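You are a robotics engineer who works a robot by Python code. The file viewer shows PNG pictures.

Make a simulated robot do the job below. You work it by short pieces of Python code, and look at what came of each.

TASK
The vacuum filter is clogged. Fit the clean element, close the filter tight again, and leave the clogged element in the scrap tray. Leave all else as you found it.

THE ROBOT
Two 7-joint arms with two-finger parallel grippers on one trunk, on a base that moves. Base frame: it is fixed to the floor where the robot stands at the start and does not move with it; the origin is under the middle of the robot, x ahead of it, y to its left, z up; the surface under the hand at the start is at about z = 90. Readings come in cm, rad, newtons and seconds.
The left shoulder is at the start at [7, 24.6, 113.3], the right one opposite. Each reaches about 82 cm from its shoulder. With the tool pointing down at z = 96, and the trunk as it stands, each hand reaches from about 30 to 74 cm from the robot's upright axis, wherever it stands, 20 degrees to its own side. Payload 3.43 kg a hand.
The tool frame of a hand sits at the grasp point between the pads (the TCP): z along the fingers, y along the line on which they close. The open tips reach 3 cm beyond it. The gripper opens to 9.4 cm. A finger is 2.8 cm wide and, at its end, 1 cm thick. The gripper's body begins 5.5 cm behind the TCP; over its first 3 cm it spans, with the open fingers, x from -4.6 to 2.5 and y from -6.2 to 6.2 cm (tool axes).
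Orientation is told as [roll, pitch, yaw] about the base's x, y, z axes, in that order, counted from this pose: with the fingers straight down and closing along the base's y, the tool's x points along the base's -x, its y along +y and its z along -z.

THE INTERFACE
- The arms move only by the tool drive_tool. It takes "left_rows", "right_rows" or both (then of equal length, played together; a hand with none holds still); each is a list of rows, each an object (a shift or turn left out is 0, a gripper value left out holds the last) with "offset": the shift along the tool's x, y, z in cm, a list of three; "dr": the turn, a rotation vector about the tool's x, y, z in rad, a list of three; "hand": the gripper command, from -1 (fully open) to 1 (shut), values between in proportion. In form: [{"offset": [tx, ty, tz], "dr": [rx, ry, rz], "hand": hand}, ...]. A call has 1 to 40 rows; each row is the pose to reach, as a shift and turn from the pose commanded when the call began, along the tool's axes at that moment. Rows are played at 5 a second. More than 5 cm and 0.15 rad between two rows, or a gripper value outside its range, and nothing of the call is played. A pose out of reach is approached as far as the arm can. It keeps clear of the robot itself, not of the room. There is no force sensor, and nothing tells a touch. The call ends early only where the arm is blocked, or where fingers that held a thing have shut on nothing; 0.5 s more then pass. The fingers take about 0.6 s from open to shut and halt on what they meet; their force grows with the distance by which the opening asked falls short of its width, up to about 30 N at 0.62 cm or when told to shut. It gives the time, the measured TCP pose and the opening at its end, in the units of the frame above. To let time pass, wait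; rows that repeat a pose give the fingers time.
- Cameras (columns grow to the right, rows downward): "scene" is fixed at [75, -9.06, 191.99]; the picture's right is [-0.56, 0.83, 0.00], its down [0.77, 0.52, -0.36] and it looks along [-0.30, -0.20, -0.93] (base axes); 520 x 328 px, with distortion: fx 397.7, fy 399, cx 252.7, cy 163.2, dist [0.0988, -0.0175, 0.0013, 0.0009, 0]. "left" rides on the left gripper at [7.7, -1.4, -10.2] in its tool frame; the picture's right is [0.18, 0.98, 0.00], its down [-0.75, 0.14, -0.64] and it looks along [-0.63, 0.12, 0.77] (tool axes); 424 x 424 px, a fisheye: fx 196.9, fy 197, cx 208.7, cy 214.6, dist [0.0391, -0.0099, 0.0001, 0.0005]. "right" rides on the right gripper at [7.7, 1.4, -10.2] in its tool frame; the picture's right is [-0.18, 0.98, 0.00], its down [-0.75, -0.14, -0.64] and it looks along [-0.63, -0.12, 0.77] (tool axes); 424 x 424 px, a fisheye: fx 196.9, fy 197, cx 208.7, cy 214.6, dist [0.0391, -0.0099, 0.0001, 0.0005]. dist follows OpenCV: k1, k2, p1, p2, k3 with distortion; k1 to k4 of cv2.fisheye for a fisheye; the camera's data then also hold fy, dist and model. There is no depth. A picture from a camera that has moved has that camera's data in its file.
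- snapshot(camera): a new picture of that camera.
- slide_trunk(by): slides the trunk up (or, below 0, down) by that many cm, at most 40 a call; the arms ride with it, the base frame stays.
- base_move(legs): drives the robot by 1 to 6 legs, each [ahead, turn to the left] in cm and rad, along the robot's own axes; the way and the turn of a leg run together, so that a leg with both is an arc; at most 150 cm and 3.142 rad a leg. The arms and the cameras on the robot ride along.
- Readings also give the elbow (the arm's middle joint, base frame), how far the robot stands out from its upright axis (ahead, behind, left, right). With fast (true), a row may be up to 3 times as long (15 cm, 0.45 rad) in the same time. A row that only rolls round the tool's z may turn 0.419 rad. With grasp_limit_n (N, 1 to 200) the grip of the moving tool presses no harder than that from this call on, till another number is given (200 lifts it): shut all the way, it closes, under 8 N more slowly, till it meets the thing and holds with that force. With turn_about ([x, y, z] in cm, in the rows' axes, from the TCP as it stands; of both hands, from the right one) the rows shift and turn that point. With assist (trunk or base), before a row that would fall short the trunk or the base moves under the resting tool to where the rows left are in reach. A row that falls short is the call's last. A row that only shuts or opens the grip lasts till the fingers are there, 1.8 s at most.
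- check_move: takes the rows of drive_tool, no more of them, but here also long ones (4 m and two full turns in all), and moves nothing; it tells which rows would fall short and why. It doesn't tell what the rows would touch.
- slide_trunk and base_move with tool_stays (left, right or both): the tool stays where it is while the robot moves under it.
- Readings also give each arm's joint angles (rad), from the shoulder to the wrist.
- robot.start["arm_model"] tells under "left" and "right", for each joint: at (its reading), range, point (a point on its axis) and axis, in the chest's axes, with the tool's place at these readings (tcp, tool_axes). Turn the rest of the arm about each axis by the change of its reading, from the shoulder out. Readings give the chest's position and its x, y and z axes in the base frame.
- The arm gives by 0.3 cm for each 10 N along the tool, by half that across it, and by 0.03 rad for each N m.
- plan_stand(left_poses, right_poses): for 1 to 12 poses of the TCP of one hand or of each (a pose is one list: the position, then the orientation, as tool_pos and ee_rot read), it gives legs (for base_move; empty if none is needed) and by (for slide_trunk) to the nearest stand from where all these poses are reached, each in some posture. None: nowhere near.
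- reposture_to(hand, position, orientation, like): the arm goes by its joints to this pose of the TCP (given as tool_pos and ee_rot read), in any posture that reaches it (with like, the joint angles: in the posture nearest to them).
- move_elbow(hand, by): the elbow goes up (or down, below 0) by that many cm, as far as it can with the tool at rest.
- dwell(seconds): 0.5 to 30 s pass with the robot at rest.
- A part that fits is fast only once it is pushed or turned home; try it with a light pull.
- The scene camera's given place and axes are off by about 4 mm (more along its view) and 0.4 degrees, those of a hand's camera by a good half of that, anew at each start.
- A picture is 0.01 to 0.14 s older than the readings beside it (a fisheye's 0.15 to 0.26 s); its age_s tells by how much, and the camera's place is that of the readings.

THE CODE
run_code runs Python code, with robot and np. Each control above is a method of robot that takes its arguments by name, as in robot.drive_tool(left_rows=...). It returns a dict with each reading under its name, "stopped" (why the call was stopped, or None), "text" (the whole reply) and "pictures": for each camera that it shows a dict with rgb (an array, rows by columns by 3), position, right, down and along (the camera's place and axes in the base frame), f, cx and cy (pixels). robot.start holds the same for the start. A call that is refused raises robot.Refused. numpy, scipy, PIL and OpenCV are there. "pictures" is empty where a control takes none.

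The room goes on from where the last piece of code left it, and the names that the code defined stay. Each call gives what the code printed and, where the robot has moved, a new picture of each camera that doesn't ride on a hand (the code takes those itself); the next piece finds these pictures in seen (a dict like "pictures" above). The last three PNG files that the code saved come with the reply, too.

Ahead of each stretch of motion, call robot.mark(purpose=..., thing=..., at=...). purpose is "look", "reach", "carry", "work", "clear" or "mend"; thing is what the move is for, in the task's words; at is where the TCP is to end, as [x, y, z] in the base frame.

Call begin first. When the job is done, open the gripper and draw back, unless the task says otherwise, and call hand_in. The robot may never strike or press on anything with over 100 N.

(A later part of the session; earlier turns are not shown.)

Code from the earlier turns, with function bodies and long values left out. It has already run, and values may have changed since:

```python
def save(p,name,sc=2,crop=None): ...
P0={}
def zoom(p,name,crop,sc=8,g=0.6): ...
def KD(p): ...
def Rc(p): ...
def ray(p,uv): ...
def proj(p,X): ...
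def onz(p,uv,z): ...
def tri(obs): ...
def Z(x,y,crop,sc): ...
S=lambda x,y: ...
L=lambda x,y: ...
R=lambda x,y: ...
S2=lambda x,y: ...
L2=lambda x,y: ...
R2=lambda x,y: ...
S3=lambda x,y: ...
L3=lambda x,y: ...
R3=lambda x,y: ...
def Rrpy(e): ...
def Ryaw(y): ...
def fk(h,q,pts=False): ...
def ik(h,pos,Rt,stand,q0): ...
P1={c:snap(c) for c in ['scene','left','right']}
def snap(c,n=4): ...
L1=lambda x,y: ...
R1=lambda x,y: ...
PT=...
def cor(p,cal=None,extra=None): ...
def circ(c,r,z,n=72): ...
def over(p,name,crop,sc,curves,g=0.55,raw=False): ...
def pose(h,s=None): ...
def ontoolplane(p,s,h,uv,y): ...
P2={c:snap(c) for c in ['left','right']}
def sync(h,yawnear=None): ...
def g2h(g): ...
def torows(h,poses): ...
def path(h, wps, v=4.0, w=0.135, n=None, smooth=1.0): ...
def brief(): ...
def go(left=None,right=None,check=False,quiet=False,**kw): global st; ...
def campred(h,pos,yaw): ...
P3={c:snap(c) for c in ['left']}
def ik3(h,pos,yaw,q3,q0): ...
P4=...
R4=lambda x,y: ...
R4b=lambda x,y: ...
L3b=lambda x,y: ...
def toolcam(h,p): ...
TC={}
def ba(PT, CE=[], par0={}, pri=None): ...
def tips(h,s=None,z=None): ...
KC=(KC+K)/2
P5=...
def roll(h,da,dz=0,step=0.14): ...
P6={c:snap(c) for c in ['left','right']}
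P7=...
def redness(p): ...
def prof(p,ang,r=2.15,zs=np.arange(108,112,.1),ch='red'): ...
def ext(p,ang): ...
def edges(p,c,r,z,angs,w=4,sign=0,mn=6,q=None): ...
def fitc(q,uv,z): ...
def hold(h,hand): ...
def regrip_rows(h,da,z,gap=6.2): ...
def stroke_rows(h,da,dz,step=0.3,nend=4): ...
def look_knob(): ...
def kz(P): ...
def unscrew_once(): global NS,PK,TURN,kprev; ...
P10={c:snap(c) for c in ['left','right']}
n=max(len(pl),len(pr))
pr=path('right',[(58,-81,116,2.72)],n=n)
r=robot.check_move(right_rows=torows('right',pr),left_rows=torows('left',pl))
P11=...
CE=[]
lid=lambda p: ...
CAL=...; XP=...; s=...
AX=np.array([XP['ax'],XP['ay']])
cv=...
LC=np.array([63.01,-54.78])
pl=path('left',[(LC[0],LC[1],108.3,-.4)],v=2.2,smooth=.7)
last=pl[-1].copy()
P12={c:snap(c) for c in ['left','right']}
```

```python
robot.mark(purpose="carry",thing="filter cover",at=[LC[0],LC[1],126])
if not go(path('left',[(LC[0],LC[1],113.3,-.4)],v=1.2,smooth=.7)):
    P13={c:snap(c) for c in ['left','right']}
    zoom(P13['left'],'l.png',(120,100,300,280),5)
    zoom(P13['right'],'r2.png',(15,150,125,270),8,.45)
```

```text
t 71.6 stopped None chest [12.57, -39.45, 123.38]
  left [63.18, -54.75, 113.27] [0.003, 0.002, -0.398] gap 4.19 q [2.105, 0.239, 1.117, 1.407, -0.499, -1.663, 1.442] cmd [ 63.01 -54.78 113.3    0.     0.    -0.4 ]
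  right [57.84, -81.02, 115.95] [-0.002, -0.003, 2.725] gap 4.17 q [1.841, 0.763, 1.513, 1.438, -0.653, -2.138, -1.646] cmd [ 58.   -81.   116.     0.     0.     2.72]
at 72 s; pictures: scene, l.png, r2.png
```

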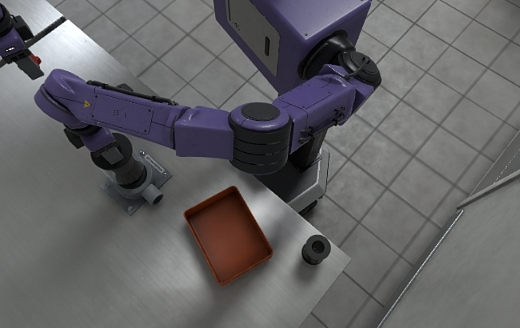

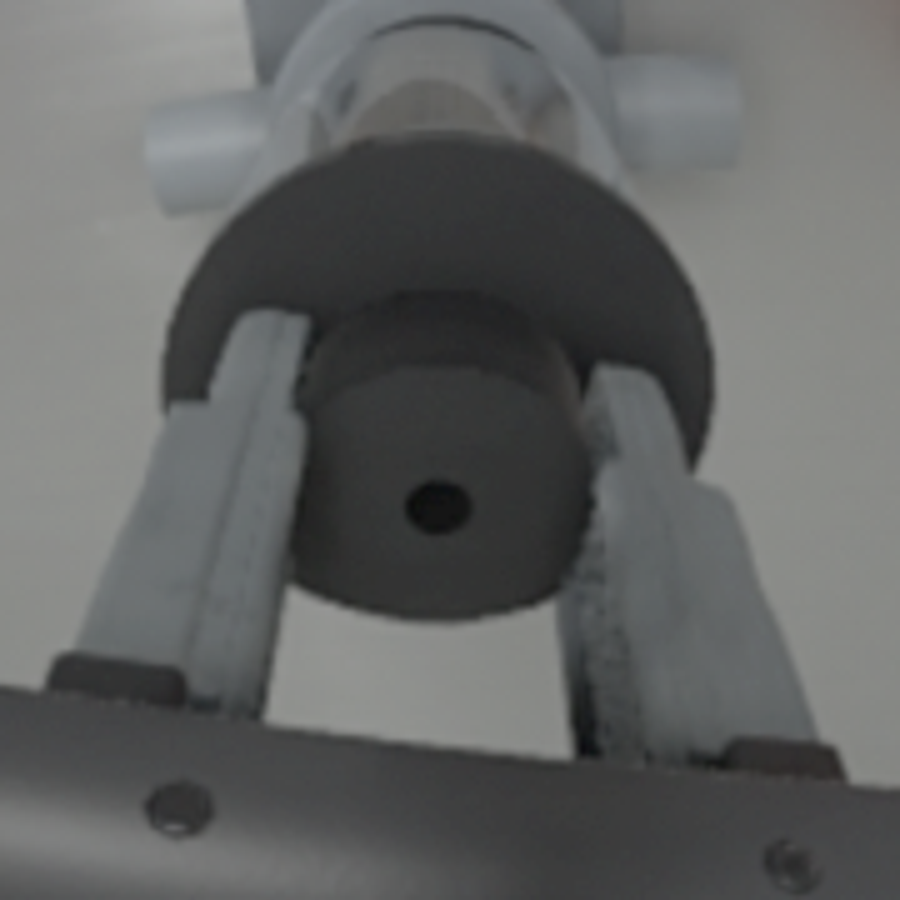

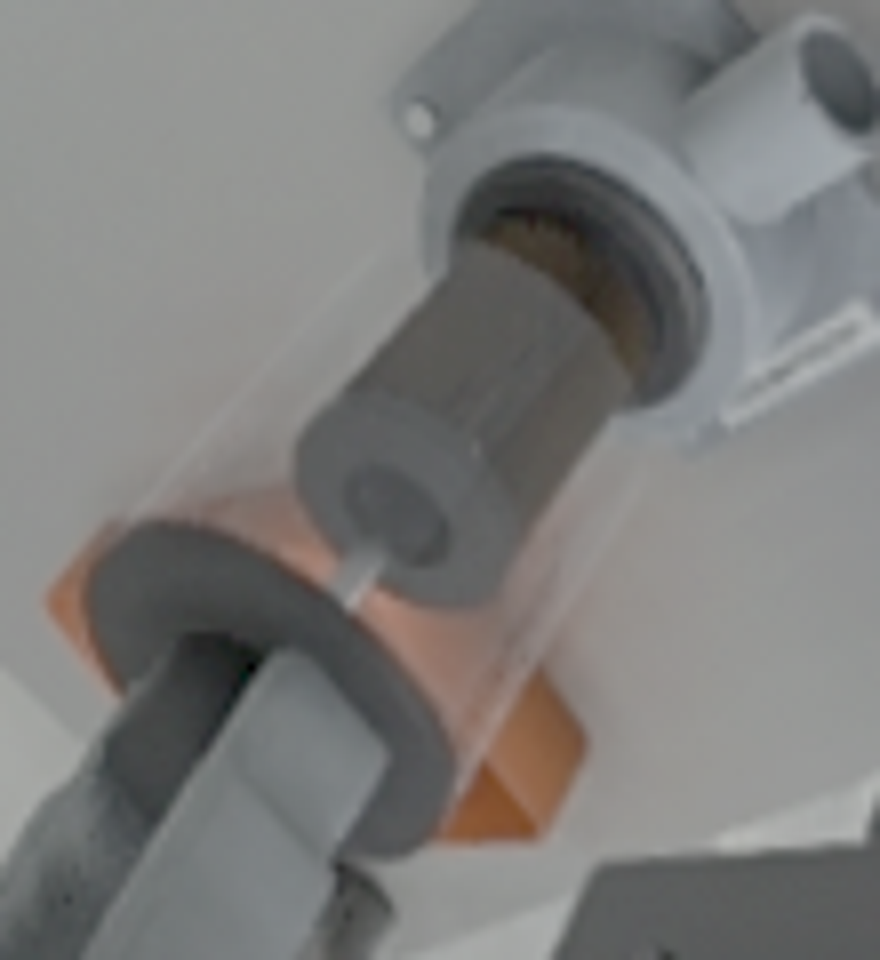

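```python
# pin the parked right camera on the lid and base outline
RP=P11['right']
CE.append((RP,edges(RP,AX,4.4,105,np.radians(np.r_[10:45:8,140:180:8]),w=3,sign=1,mn=2),lid,.4))
PT['cfr'].append((RP,Z(432,107,(15,150),9))); PT['lab'].append((RP,Z(893,408,(15,150),9)))
PT['rod']=[(RP,Z(333,740,(15,150),9)),(P11['left'],Z(458,470,(130,90),6)),(P12['left'],Z(444,557,(120,100),5))]
ebot=lambda p:(p['el'][0],p['el'][1],p['er'],p['tz']); etop=lambda p:(p['el'][0],p['el'][1],p['er'],p['el'][2])
EL=XP['el']
CE.append((P3['left'],edges(P3['left'],EL,3,90,np.radians(np.r_[-160:-50:12]),w=3,sign=1),ebot,.6))
CE.append((P0['left'],edges(P0['left'],EL,3,90,np.radians(np.r_[140:230:15]),w=3,sign=1),ebot,.6))
CE.append((P0['scene'],edges(P0['scene'],EL,3,90,np.radians(np.r_[-70:50:15]),w=3,sign=1),ebot,.6))
CE.append((P3['left'],edges(P3['left'],EL,3,EL[2],np.radians(np.r_[0:170:15]),w=3,sign=1),etop,.6))
CE.append((P0['left'],edges(P0['left'],EL,3,EL[2],np.radians(np.r_[-80:100:15]),w=3,sign=1),etop,.6))
CE=[c for c in CE if len(c[1])]
par0=dict(ax=63.1,ay=-54.65,lr=4.4,lz=104.8,er=3,tz=90)
pri=lambda p:[(p['ax']-p['knob'][0])/.03,(p['ay']-p['knob'][1])/.03,(p['ax']-p['rod'][0])/.03,(p['ay']-p['rod'][1])/.03,(p['ax']-63.1)/.04,(p['ay']+54.61)/.04]
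CAL,XP,s=ba(PT,CE,par0,pri)
print(CAL,XP,s.cost,len(s.fun)-len(s.x),RP['ex'],sep='\n')
AX=np.array([XP['ax'],XP['ay']]); EL=XP['el']
def rp(P):
    q=cor(RP,extra=RP['ex']); q['rgb']=P['right']['rgb']; return q
over(rp(P13),'r.png',(15,150,125,270),9,[circ(AX,4.3,98.8),circ(AX,3,102),circ(AX,4.4,110),circ(AX,5,94.2),circ(AX,3,93.5)],raw=True)
```

```text
{'scene': array([ 0.07 , -0.284,  0.845,  0.007, -0.001, -0.005]), 'left': array([-0.004,  0.001, -0.091, -0.003,  0.003,  0.003]), 'right': array([ 0.141,  0.054,  0.14 , -0.003,  0.004,  0.002])}
{'ax': np.float64(63.059), 'ay': np.float64(-54.626), 'lr': np.float64(4.409), 'lz': np.float64(105.024), 'er': np.float64(2.872), 'tz': np.float64(90.035), 'fw': np.float64(1.357), 'fz': np.float64(2.934), 'fg': np.float64(0.111), 'cnl': array([ 56.493, -47.745,  90.4  ]), 'cnr': array([ 54.964, -59.561,  90.257]), 'cfr': array([ 66.559, -60.933,  96.858]), 'cfl': array([ 71.198, -49.8  ,  90.245]), 'lab': array([ 56.778, -53.82 ,  90.475]), 'knob': array([ 63.057, -54.632, 109.911]), 'el': array([52.686, -6.006, 98.502]), 'rod': array([ 63.068, -54.622, 108.6  ])}
337.8870546023122
269
[-0.005 -0.046 -0.036  0.    -0.001  0.001]
at 72 s; pictures: r.png
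```

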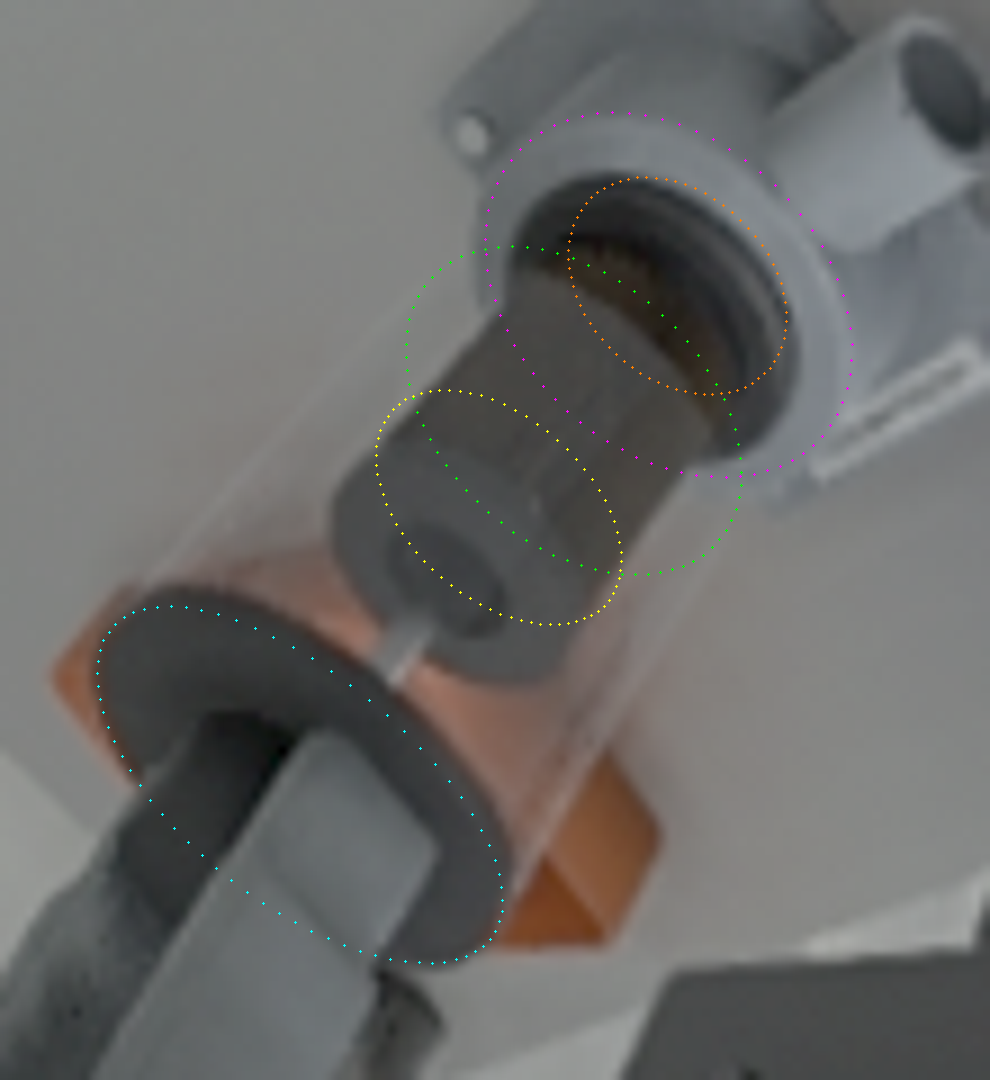

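```python
PT['cfl'].append(PT['cfr'].pop())
CAL,XP,s=ba(PT,CE,par0,pri)
print(CAL,XP,s.cost,len(s.fun)-len(s.x),RP['ex'],sep='\n')
AX=np.array([XP['ax'],XP['ay']]); EL=XP['el']
def oncyl(q,uv,c,r):
    o,d=ray(q,uv); oo=o[:2]-c[:2]; A=d[:2]@d[:2];B=2*oo@d[:2];C=oo@oo-r*r; t=(-B-np.sqrt(B*B-4*A*C))/(2*A); return o+t*d
for uv in [(480,245),(560,283),(630,378)]: print(oncyl(rp(P13),Z(*uv,(15,150),8),AX,4.4))
over(rp(P13),'r.png',(15,150,125,270),9,[circ(AX,4.4,99.5),circ(AX,2.9,103.7),circ(AX,4.4,110),circ(AX,5,94.5),circ(AX,2.9,95.3)],raw=True)
```

```text
{'scene': array([ 0.086, -0.256,  0.783,  0.007, -0.001, -0.007]), 'left': array([-0.006,  0.018, -0.055, -0.002,  0.003,  0.003]), 'right': array([ 0.156,  0.073,  0.182, -0.002,  0.003,  0.001])}
{'ax': np.float64(63.058), 'ay': np.float64(-54.633), 'lr': np.float64(4.4), 'lz': np.float64(105.059), 'er': np.float64(2.874), 'tz': np.float64(89.996), 'fw': np.float64(1.352), 'fz': np.float64(2.918), 'fg': np.float64(0.098), 'cnl': array([ 56.487, -47.764,  90.302]), 'cnr': array([ 54.968, -59.609,  90.133]), 'cfr': array([ 69.605, -61.564,  90.283]), 'cfl': array([ 71.229, -49.827,  90.082]), 'lab': array([ 56.772, -53.827,  90.414]), 'knob': array([ 63.06 , -54.652, 109.854]), 'el': array([52.681, -5.988, 98.458]), 'rod': array([ 63.065, -54.628, 108.636])}
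80.65910998876677
269
[-0.035 -0.027 -0.026  0.    -0.001  0.   ]
[ 65.454 -58.324  99.828]
[ 63.51  -59.01   99.647]
[ 60.862 -58.446  99.791]
at 72 s; pictures: r.png
```

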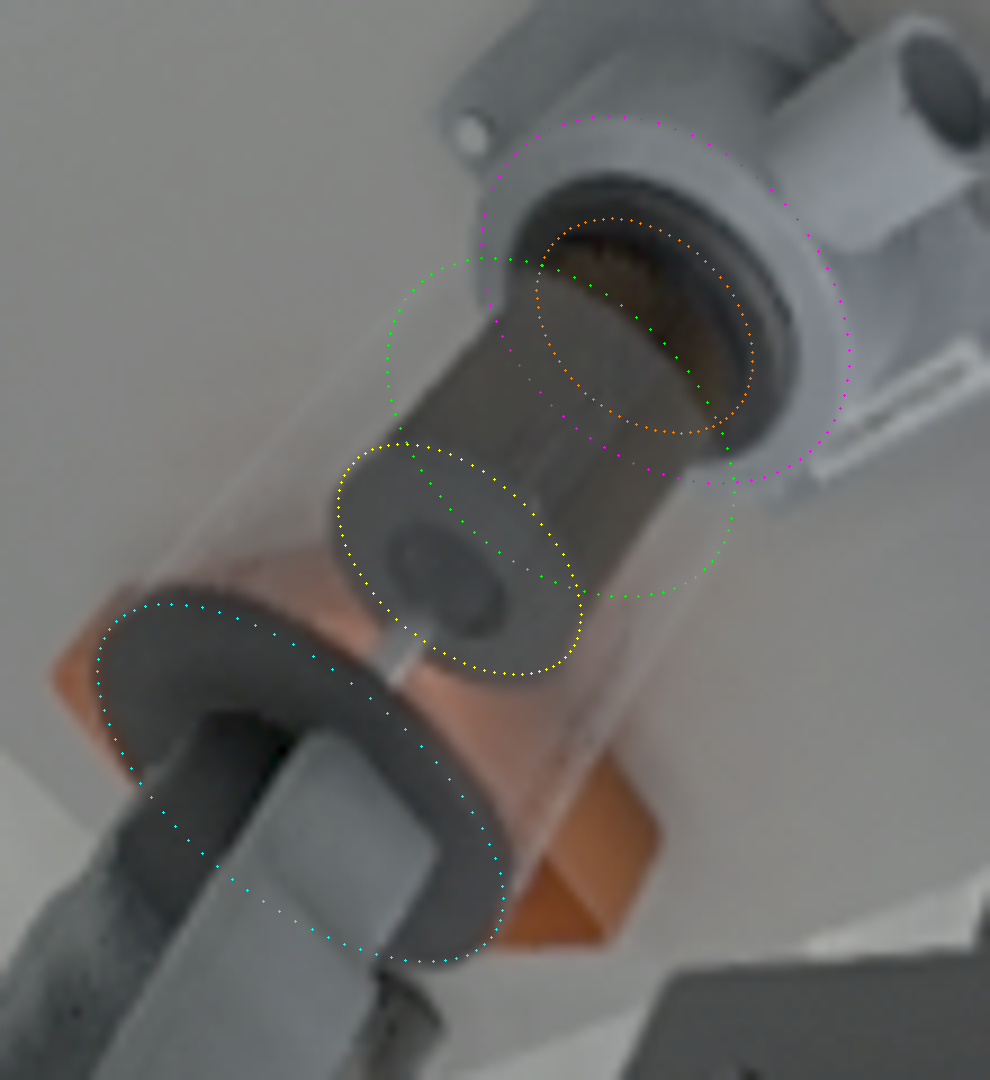

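```python
CP=np.array([75,-39.5])
pl=path('left',[(LC[0],LC[1],125,-.4),(70,-45.9,124.5,-.4),(CP[0],CP[1],116,-.4),(CP[0],CP[1],105,-.4),(CP[0],CP[1],103.35,-.4,None,.8)],v=3.5)
print(pl[:,:3].round(1).tolist())
robot.mark(purpose="carry",thing="filter cover",at=[CP[0],CP[1],103.4])
go(pl)
P14={c:snap(c) for c in ['left','right','scene']}
zoom(P14['left'],'l.png',(120,100,300,280),5)
save(P14['left'],'l2.png')
zoom(P14['right'],'r2.png',(0,130,140,270),7,.45)
```

```text
[[63.0, -54.8, 114.1], [63.0, -54.8, 116.5], [63.0, -54.8, 119.8], [63.1, -54.6, 122.9], [64.1, -53.4, 124.6], [66.0, -51.0, 124.8], [68.0, -48.4, 124.6], [69.9, -46.0, 123.8], [71.5, -44.0, 122.0], [72.9, -42.2, 119.6], [74.2, -40.5, 117.1], [74.9, -39.6, 114.2], [75.0, -39.5, 110.9], [75.0, -39.5, 107.7], [75.0, -39.5, 105.3], [75.0, -39.5, 104.1], [75.0, -39.5, 103.5], [75.0, -39.5, 103.3]]
t 75.8 stopped None chest [12.57, -39.45, 123.41]
  left [75.16, -39.55, 103.33] [0.0, 0.0, -0.398] gap 4.19 q [1.894, 0.604, 1.054, 1.382, -0.78, -1.56, 1.073] cmd [ 75.   -39.5  103.35   0.     0.    -0.4 ]
  right [57.84, -81.01, 115.94] [-0.002, -0.003, 2.725] gap 4.17 q [1.84, 0.763, 1.513, 1.438, -0.653, -2.138, -1.646] cmd [ 58.   -81.   116.     0.     0.     2.72]
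at 76 s; pictures: scene, l.png, l2.png, r2.png
```

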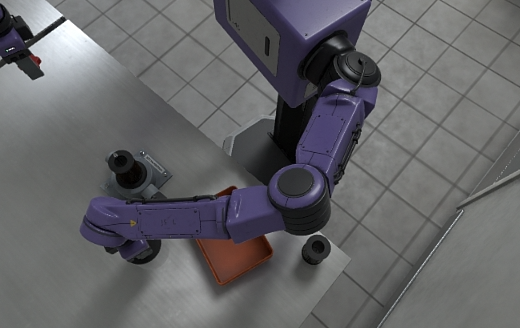

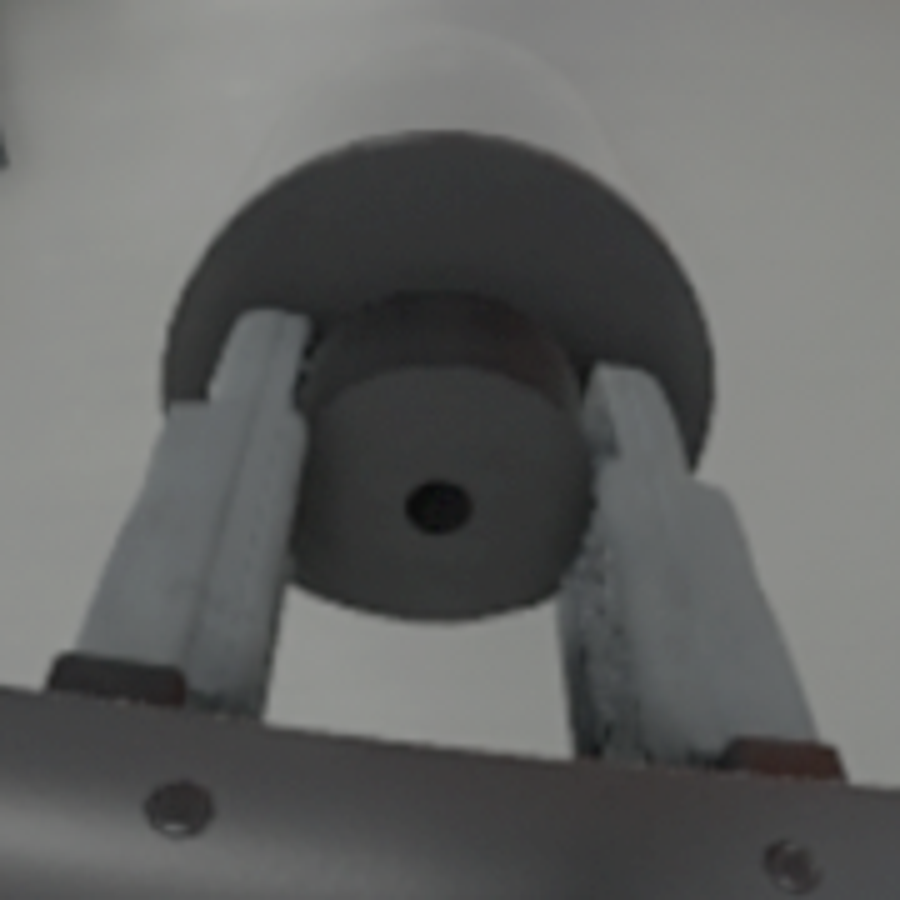

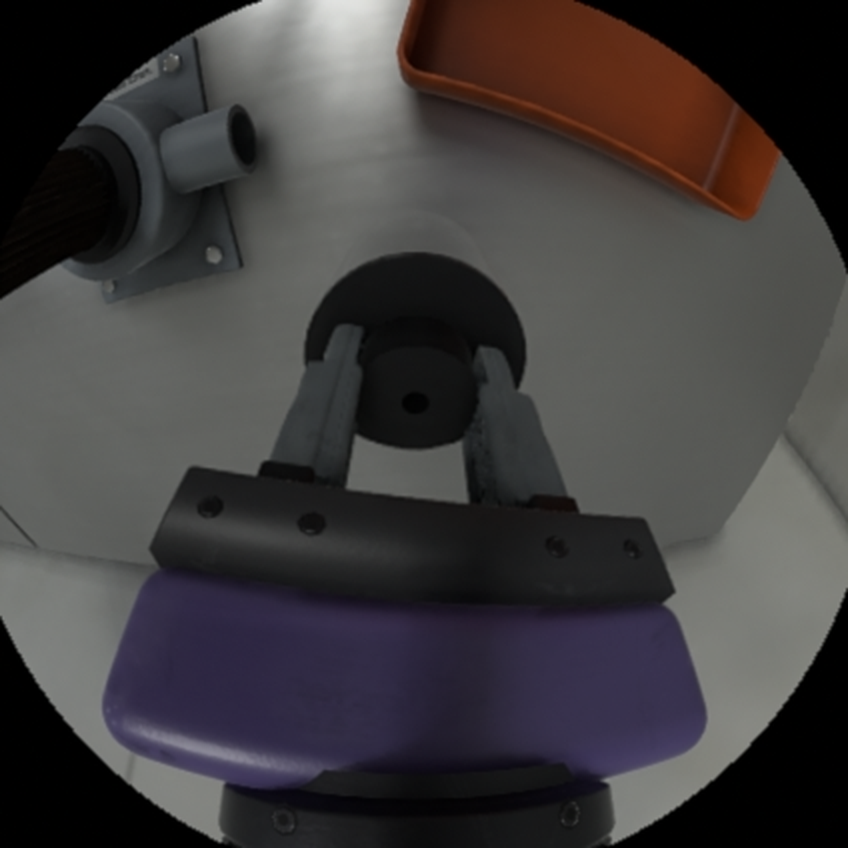

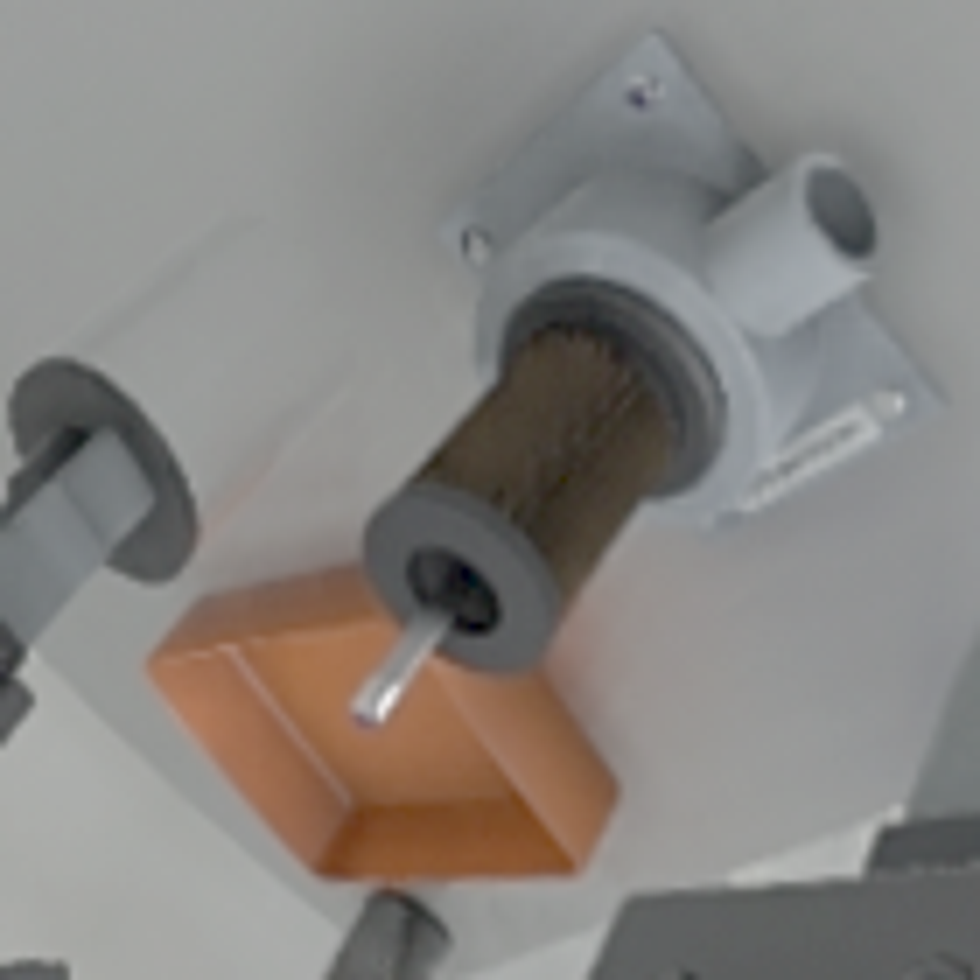

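```python
for r_ in (4.2,4.3,4.4):
    print(r_,oncyl(cor(TC['left']),Z(432,25,(120,100),5),np.array([-.03,0]),r_),113.3-oncyl(rp(P13),Z(560,283,(15,150),8),AX,r_)[2])
L14=lambda x,y:(P14['left'],Z(x,y,(0,0),2))
for z in (89.6,89.8,90,90.3): print(z,proj(cor(P14['left']),[*XP['cfl'][:2],z]),proj(cor(P14['left']),[*XP['cnl'][:2],z]))
def line(a,b,z): return np.c_[np.linspace(a[:2],b[:2],30),np.full(30,z)]
over(P14['left'],'l.png',(15,10,145,160),7,[line(XP['cfl'],XP['cnl'],90.3),line(XP['cfl'],XP['cnl'],89.8),circ(AX,5,94.5),circ(AX,3.9,95),circ(AX,2.9,95.5)],.45)
a=P14['right']['rgb'][145:220,0:75].astype(float); a=np.clip((a-a[15:25,40:50].mean())*6+128,0,255).astype(np.uint8)
q=rp(P14); q['rgb']=a
over(q,'r.png',(0,0,75,75),12,[],1,raw=True)
q=rp(P14); b=q['rgb'].copy(); b[145:220,0:75]=a; q['rgb']=b
over(q,'r.png',(0,145,75,220),12,[circ(CP+.1,4.4,89.8,36),circ(CP+.1,4.4,100.1,36)],1,raw=True)
uv=edges(rp(P14),AX,1.4,103.9,np.linspace(0,6.2,30),w=2.5,sign=1,mn=3,q=rp(P14))
for z in (103.7,103.9,104.1): print(z,fitc(rp(P14),uv,z))
T3=lambda x,y:(cor(P3['left']),Z(x,y,(0,0),2)); SS=lambda x,y:(cor(P0['scene']),S2(x,y)[1])
TR=[tri([T3(314,203),SS(389,98)]),tri([T3(297,359),SS(84,262)]),tri([T3(490,393),SS(301,691)]),tri([T3(540,258),SS(616,497)])]; print(TR)
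```

```text
4.2 [ 4.06  -0.954 14.894] 13.852046576364216
4.3 [ 4.16  -0.967 14.214] 13.752600725726182
4.4 [ 4.26  -0.979 13.534] 13.65317295167543
89.6 [[122.074 132.683]] [[99.863 19.371]]
89.8 [[121.504 133.151]] [[99.062 19.079]]
90 [[120.927 133.627]] [[98.251 18.785]]
90.3 [[120.048 134.354]] [[97.013 18.339]]
103.7 (array([ 62.985, -53.984,   1.496]), np.float64(0.015), 30)
103.9 (array([ 62.994, -54.268,   1.482]), np.float64(0.015), 30)
104.1 (array([ 63.003, -54.551,   1.469]), np.float64(0.014), 30)
[(array([ 50.44, -31.39,  93.33]), [array([-0.1,  0. ]), array([0.1, 0.1])]), (array([ 63.66, -37.39,  94.86]), [array([ 0.2, -0. ]), array([-0.1, -0.1])]), (array([ 72.1 , -19.95,  94.43]), [array([-0.5,  0.2]), array([0.5, 0.2])]), (array([ 59.03, -13.91,  94.22]), [array([-0.7,  0.5]), array([0.6, 0. ])])]
at 76 s; pictures: l.png, r.png
```

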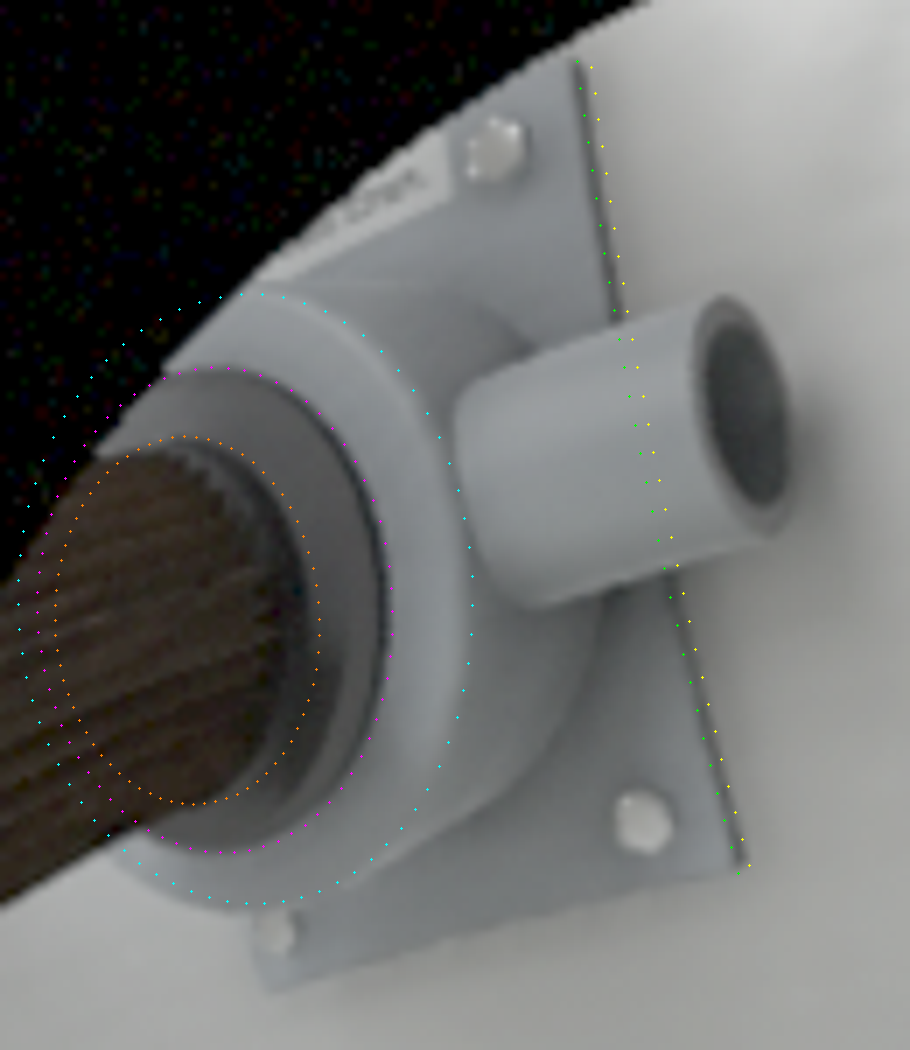

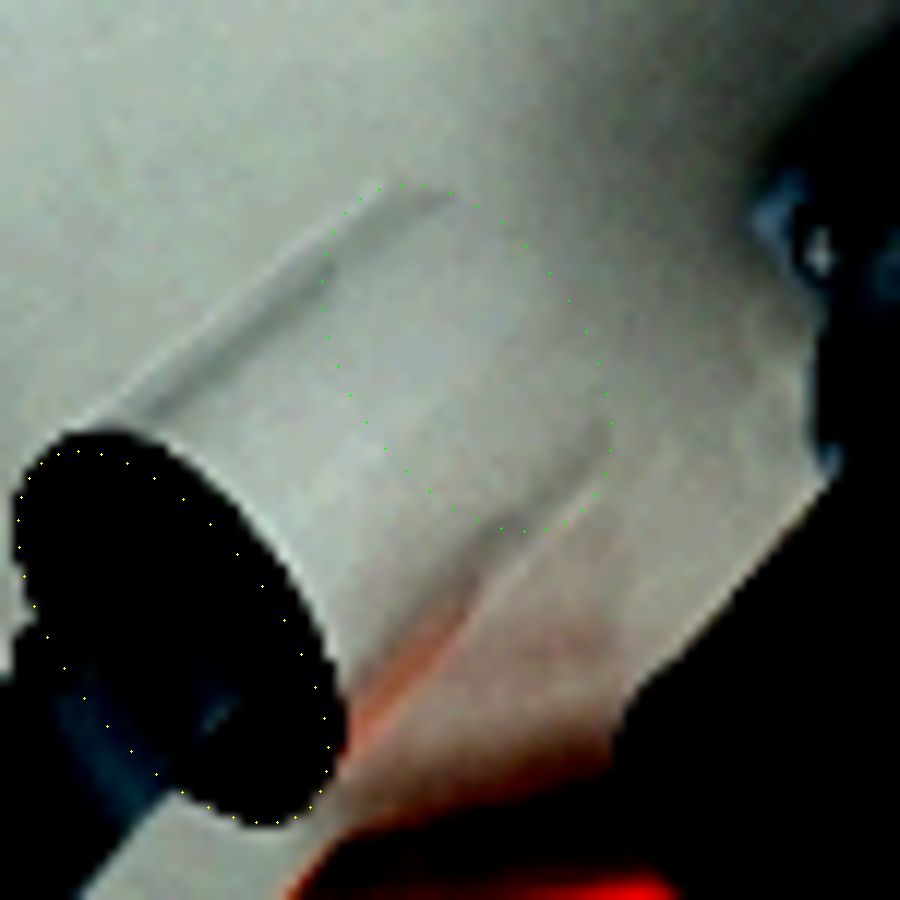

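```python
robot.mark(purpose="clear",thing="filter cover",at=[CP[0],CP[1],103.35])
go(hold('left',g2h(8.2)),quiet=True)
P15={c:snap(c) for c in ['left','right']}
robot.mark(purpose="reach",thing="clogged element",at=[LC[0],LC[1],103.8])
pl=path('left',[(CP[0],CP[1],109,-.4),(70,-45.9,114,-.4),(LC[0],LC[1],114,-.4),(LC[0],LC[1],103.8,-.4,None,2.8)],v=3.5)
go(pl)
P16={c:snap(c) for c in ['left','right']}
zoom(P15['left'],'l0.png',(120,100,300,280),5)
zoom(P16['left'],'l.png',(120,100,300,280),5)
zoom(P16['right'],'r2.png',(0,130,140,270),7,.45)
```

```text
t 79.5 stopped None chest [12.54, -39.45, 123.36]
  left [63.16, -54.92, 103.86] [0.002, 0.002, -0.398] gap 8.18 q [1.937, 0.239, 1.08, 1.445, -0.717, -1.482, 1.422] cmd [ 63.01 -54.78 103.8    0.     0.    -0.4 ]
  right [57.83, -80.92, 115.99] [-0.002, -0.003, 2.725] gap 4.17 q [1.841, 0.761, 1.513, 1.436, -0.651, -2.14, -1.646] cmd [ 58.   -81.   116.     0.     0.     2.72]
at 80 s; pictures: scene, l0.png, l.png, r2.png
```

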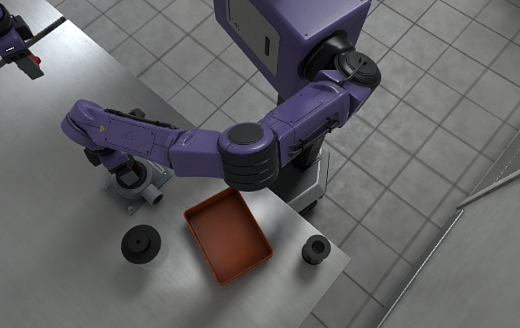

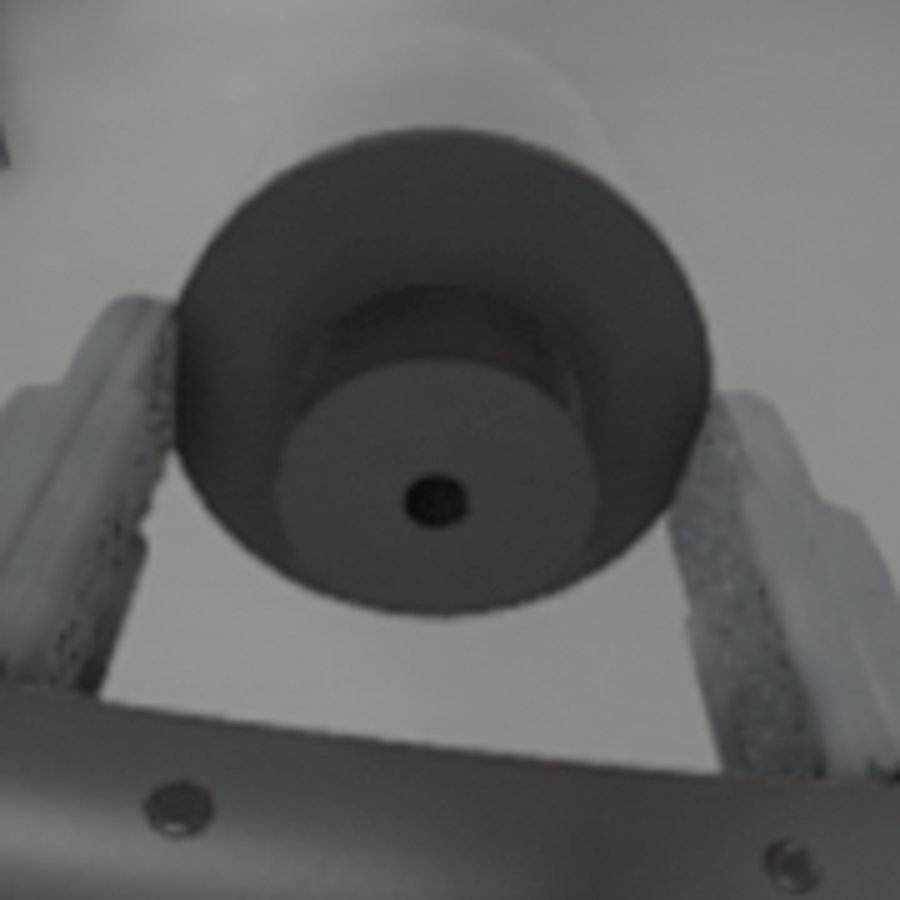

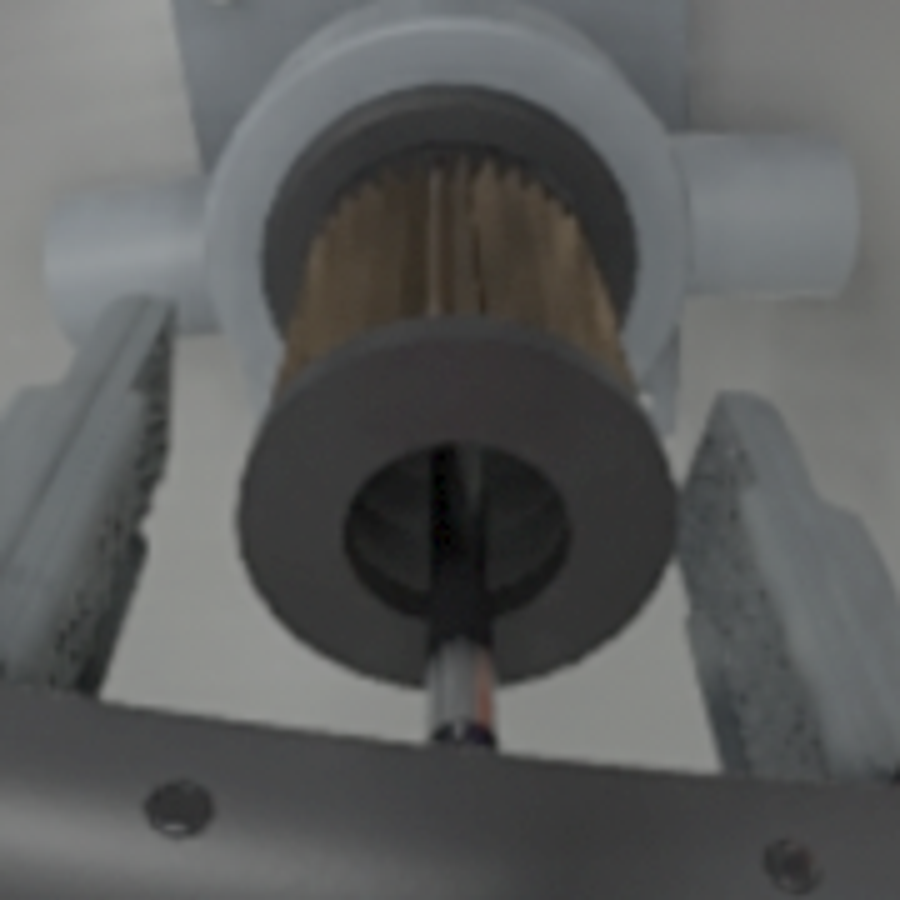

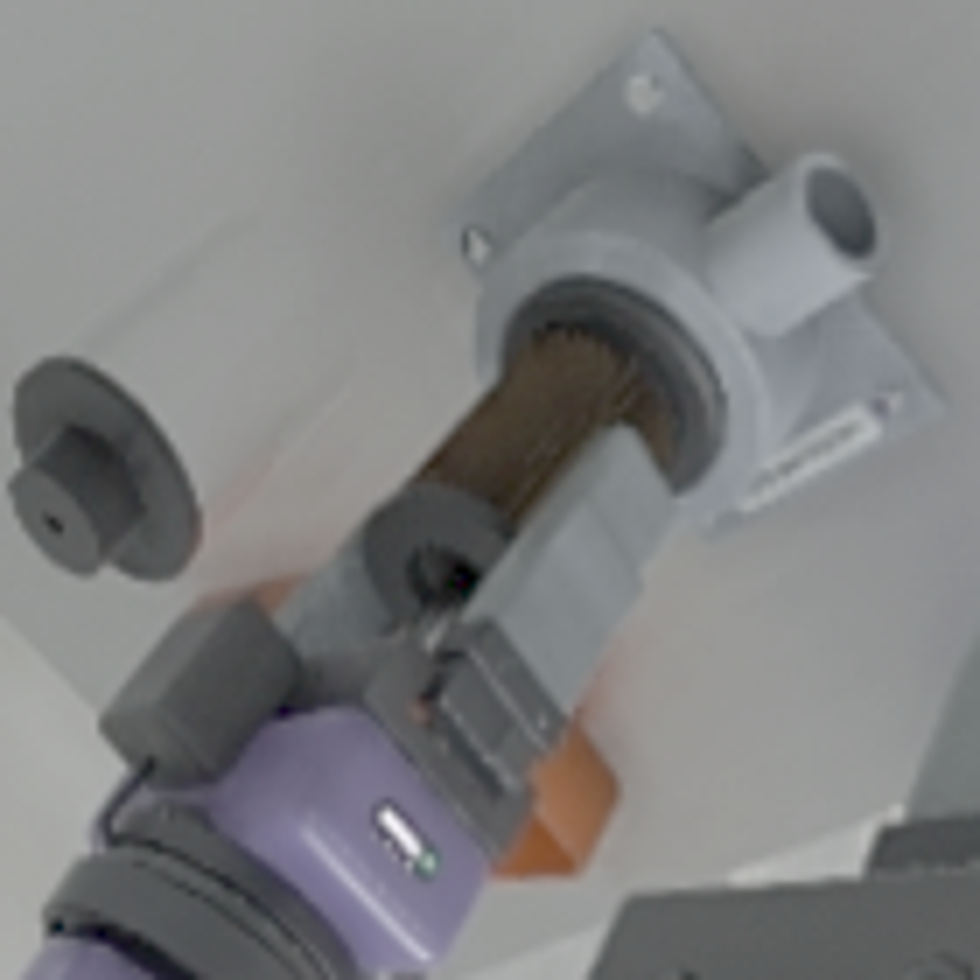

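```python
TL=cor(TC['left'])
def tq(P):
    q=dict(TL); q['rgb']=P['left']['rgb']; return q
def ring(P,c,r,z,angs=np.linspace(0,6.2,48),w=5,sign=1,mn=2):
    for ww in (w,2):
        uv=edges(tq(P),c,r,z,angs,w=ww,sign=sign,mn=mn,q=TL); f=fitc(TL,uv,z); c=f[0][:2]; r=f[0][2]
    return f
f=ring(P16,(0,.25),1.46,-.35); print(f)
d=Ryaw(-.4)@np.r_[f[0][:2],0]; print(d)
if np.linalg.norm(d)<.5:
    LE=LC+d[:2]*.8
    robot.mark(purpose="reach",thing="clogged element",at=[LE[0],LE[1],103.8])
    go(np.array([[LE[0],LE[1],103.8,0,0,-.4,g2h(7)],[LE[0],LE[1],103.8,0,0,-.4,1]]))
    P17={c:snap(c) for c in ['left','right']}
    print(ring(P17,(0,0),1.46,-.35))
    robot.mark(purpose="work",thing="clogged element",at=[LE[0],LE[1],107.8])
    go(path('left',[(LE[0],LE[1],107.8,-.4)],v=1.0,smooth=.7))
    P18={c:snap(c) for c in ['left','right']}
    print(ring(P18,(0,0),1.46,-.35))
    zoom(P18['left'],'l.png',(120,100,300,280),5)
    zoom(P18['right'],'r2.png',(0,130,140,270),7,.45)
```

```text
(array([0.182, 0.182, 1.46 ]), np.float64(0.009), 44)
[-0.096  0.239  0.   ]
t 80.5 stopped None chest [12.56, -39.47, 123.36]
  left [63.08, -54.63, 103.67] [-0.001, 0.0, -0.398] gap 5.76 q [1.941, 0.25, 1.077, 1.463, -0.723, -1.471, 1.422] cmd [ 62.933 -54.589 103.8     0.      0.     -0.4  ]
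  right [57.84, -80.93, 115.97] [-0.002, -0.003, 2.725] gap 4.17 q [1.841, 0.761, 1.513, 1.436, -0.651, -2.14, -1.646] cmd [ 58.   -81.   116.     0.     0.     2.72]
(array([-0.122,  0.014,  1.501]), np.float64(0.007), 44)
t 82.2 stopped None chest [12.55, -39.47, 123.37]
  left [63.02, -54.5, 107.76] [0.0, 0.002, -0.398] gap 5.76 q [2.002, 0.26, 1.108, 1.457, -0.642, -1.555, 1.44] cmd [ 62.933 -54.589 107.8     0.      0.     -0.4  ]
  right [57.83, -80.94, 115.97] [-0.002, -0.003, 2.725] gap 4.17 q [1.841, 0.761, 1.513, 1.436, -0.651, -2.14, -1.646] cmd [ 58.   -81.   116.     0.     0.     2.72]
(array([-0.116,  0.015,  1.502]), np.float64(0.008), 48)
at 82 s; pictures: scene, l.png, r2.png
```

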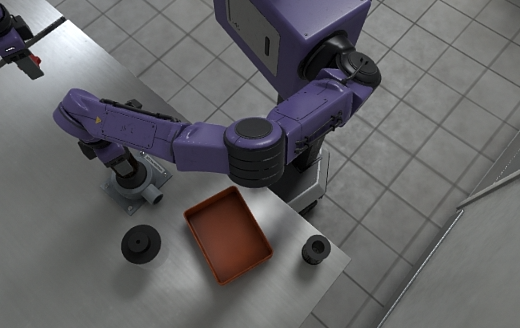

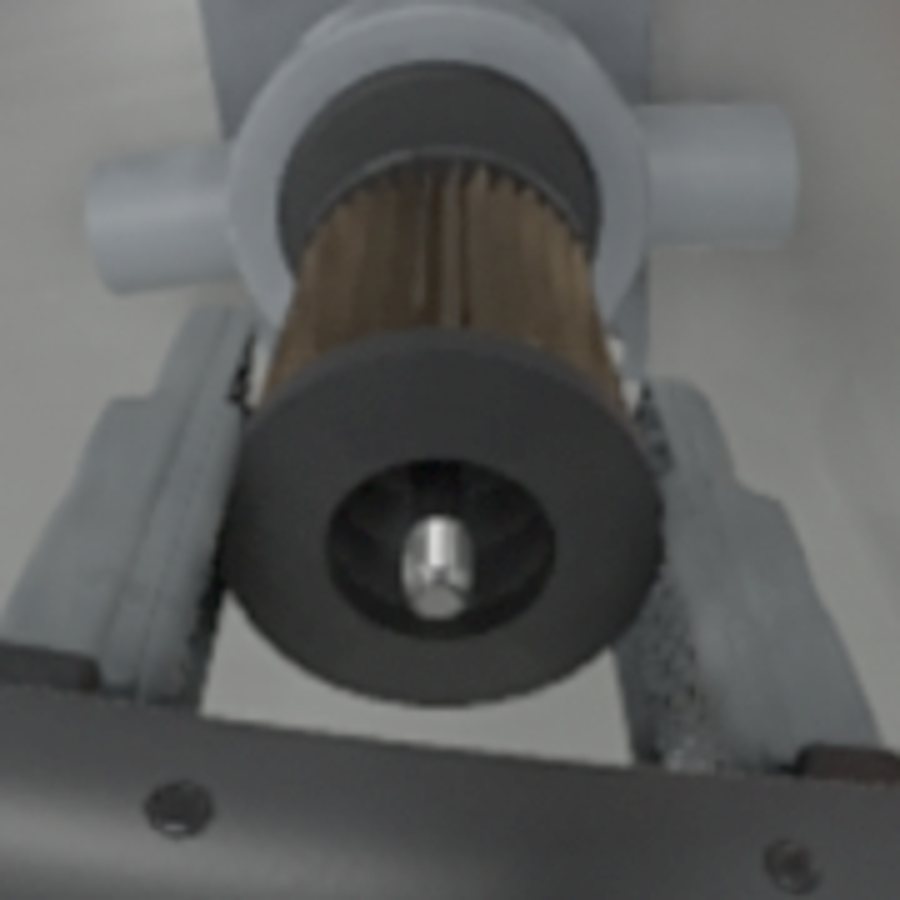

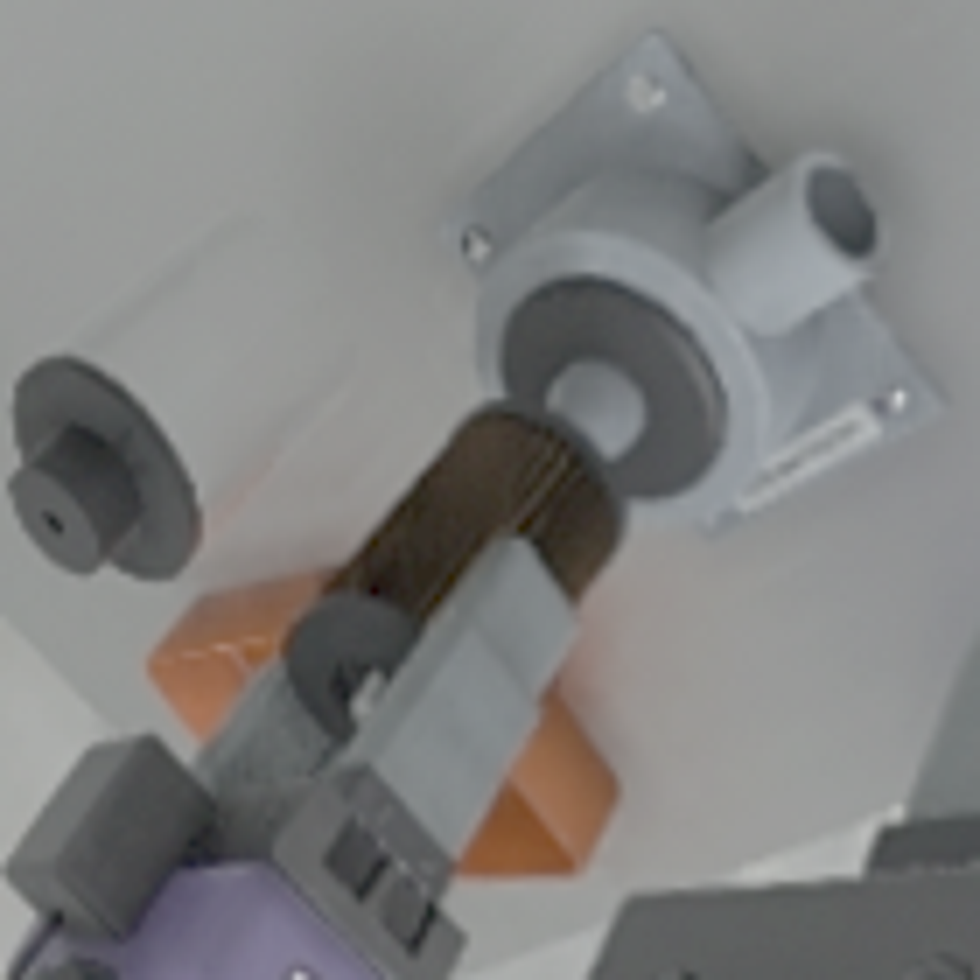

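```python
zb=[oncyl(rp(P18),Z(*uv,(0,130),7),AX,2.9)[2] for uv in [(530,402),(578,432),(612,478)]]; print(zb)
EB=107.76-np.mean(zb); print('bottom below TCP',EB)
zt=89.95+EB
assert 97.6<zt<98.8
TCn=np.array([61.3,-25.7])
pl=path('left',[(LE[0],LE[1],120,-.4),(62.3,-44,119.5,-.42),(TCn[0],TCn[1]-1,108,-.45),(TCn[0],TCn[1],104,-.45),(TCn[0],TCn[1],zt+1.5,-.45),(TCn[0],TCn[1],zt,-.45,None,.8)],v=3.5)
r=robot.check_move(left_rows=torows('left',pl)); print(r['text'])
if r['text'].startswith('every'):
    robot.mark(purpose="carry",thing="clogged element",at=[TCn[0],TCn[1],zt])
    go(pl)
    P19={c:snap(c) for c in ['left','right','scene']}
    print(ring(P19,(0,0),1.46,-.35))
    save(P19['left'],'l.png')
    zoom(P19['right'],'r2.png',(0,130,150,280),7,.45)
    zoom(P19['scene'],'s.png',(85,125,185,225),8)
    go(path('left',[(TCn[0],TCn[1],104,-.45),(EL[0],EL[1],104,-.4),(EL[0],EL[1],98,-.4),(EL[0],EL[1],110,-.4),(57,-25,118,-.4),(LE[0],LE[1],120,-.4)]),check=True)
```

```text
[np.float64(99.78897825470997), np.float64(99.79470410811534), np.float64(99.80598166993745)]
bottom below TCP 7.9634453224124115
every row is in reach
t 86.4 stopped None chest [12.43, -39.41, 123.49]
  left [61.46, -25.77, 98.31] [-0.003, -0.002, -0.444] gap 5.76 q [2.021, 1.262, 0.895, 2.143, -1.14, -1.534, 1.19] cmd [ 61.3   -25.7    97.913   0.      0.     -0.45 ]
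  right [57.89, -81.07, 116.04] [-0.002, -0.001, 2.725] gap 4.17 q [1.84, 0.763, 1.513, 1.438, -0.654, -2.136, -1.646] cmd [ 58.   -81.   116.     0.     0.     2.72]
(array([-0.114,  0.016,  1.506]), np.float64(0.009), 48)
every row is in reach
at 86 s; pictures: scene, l.png, r2.png, s.png
```

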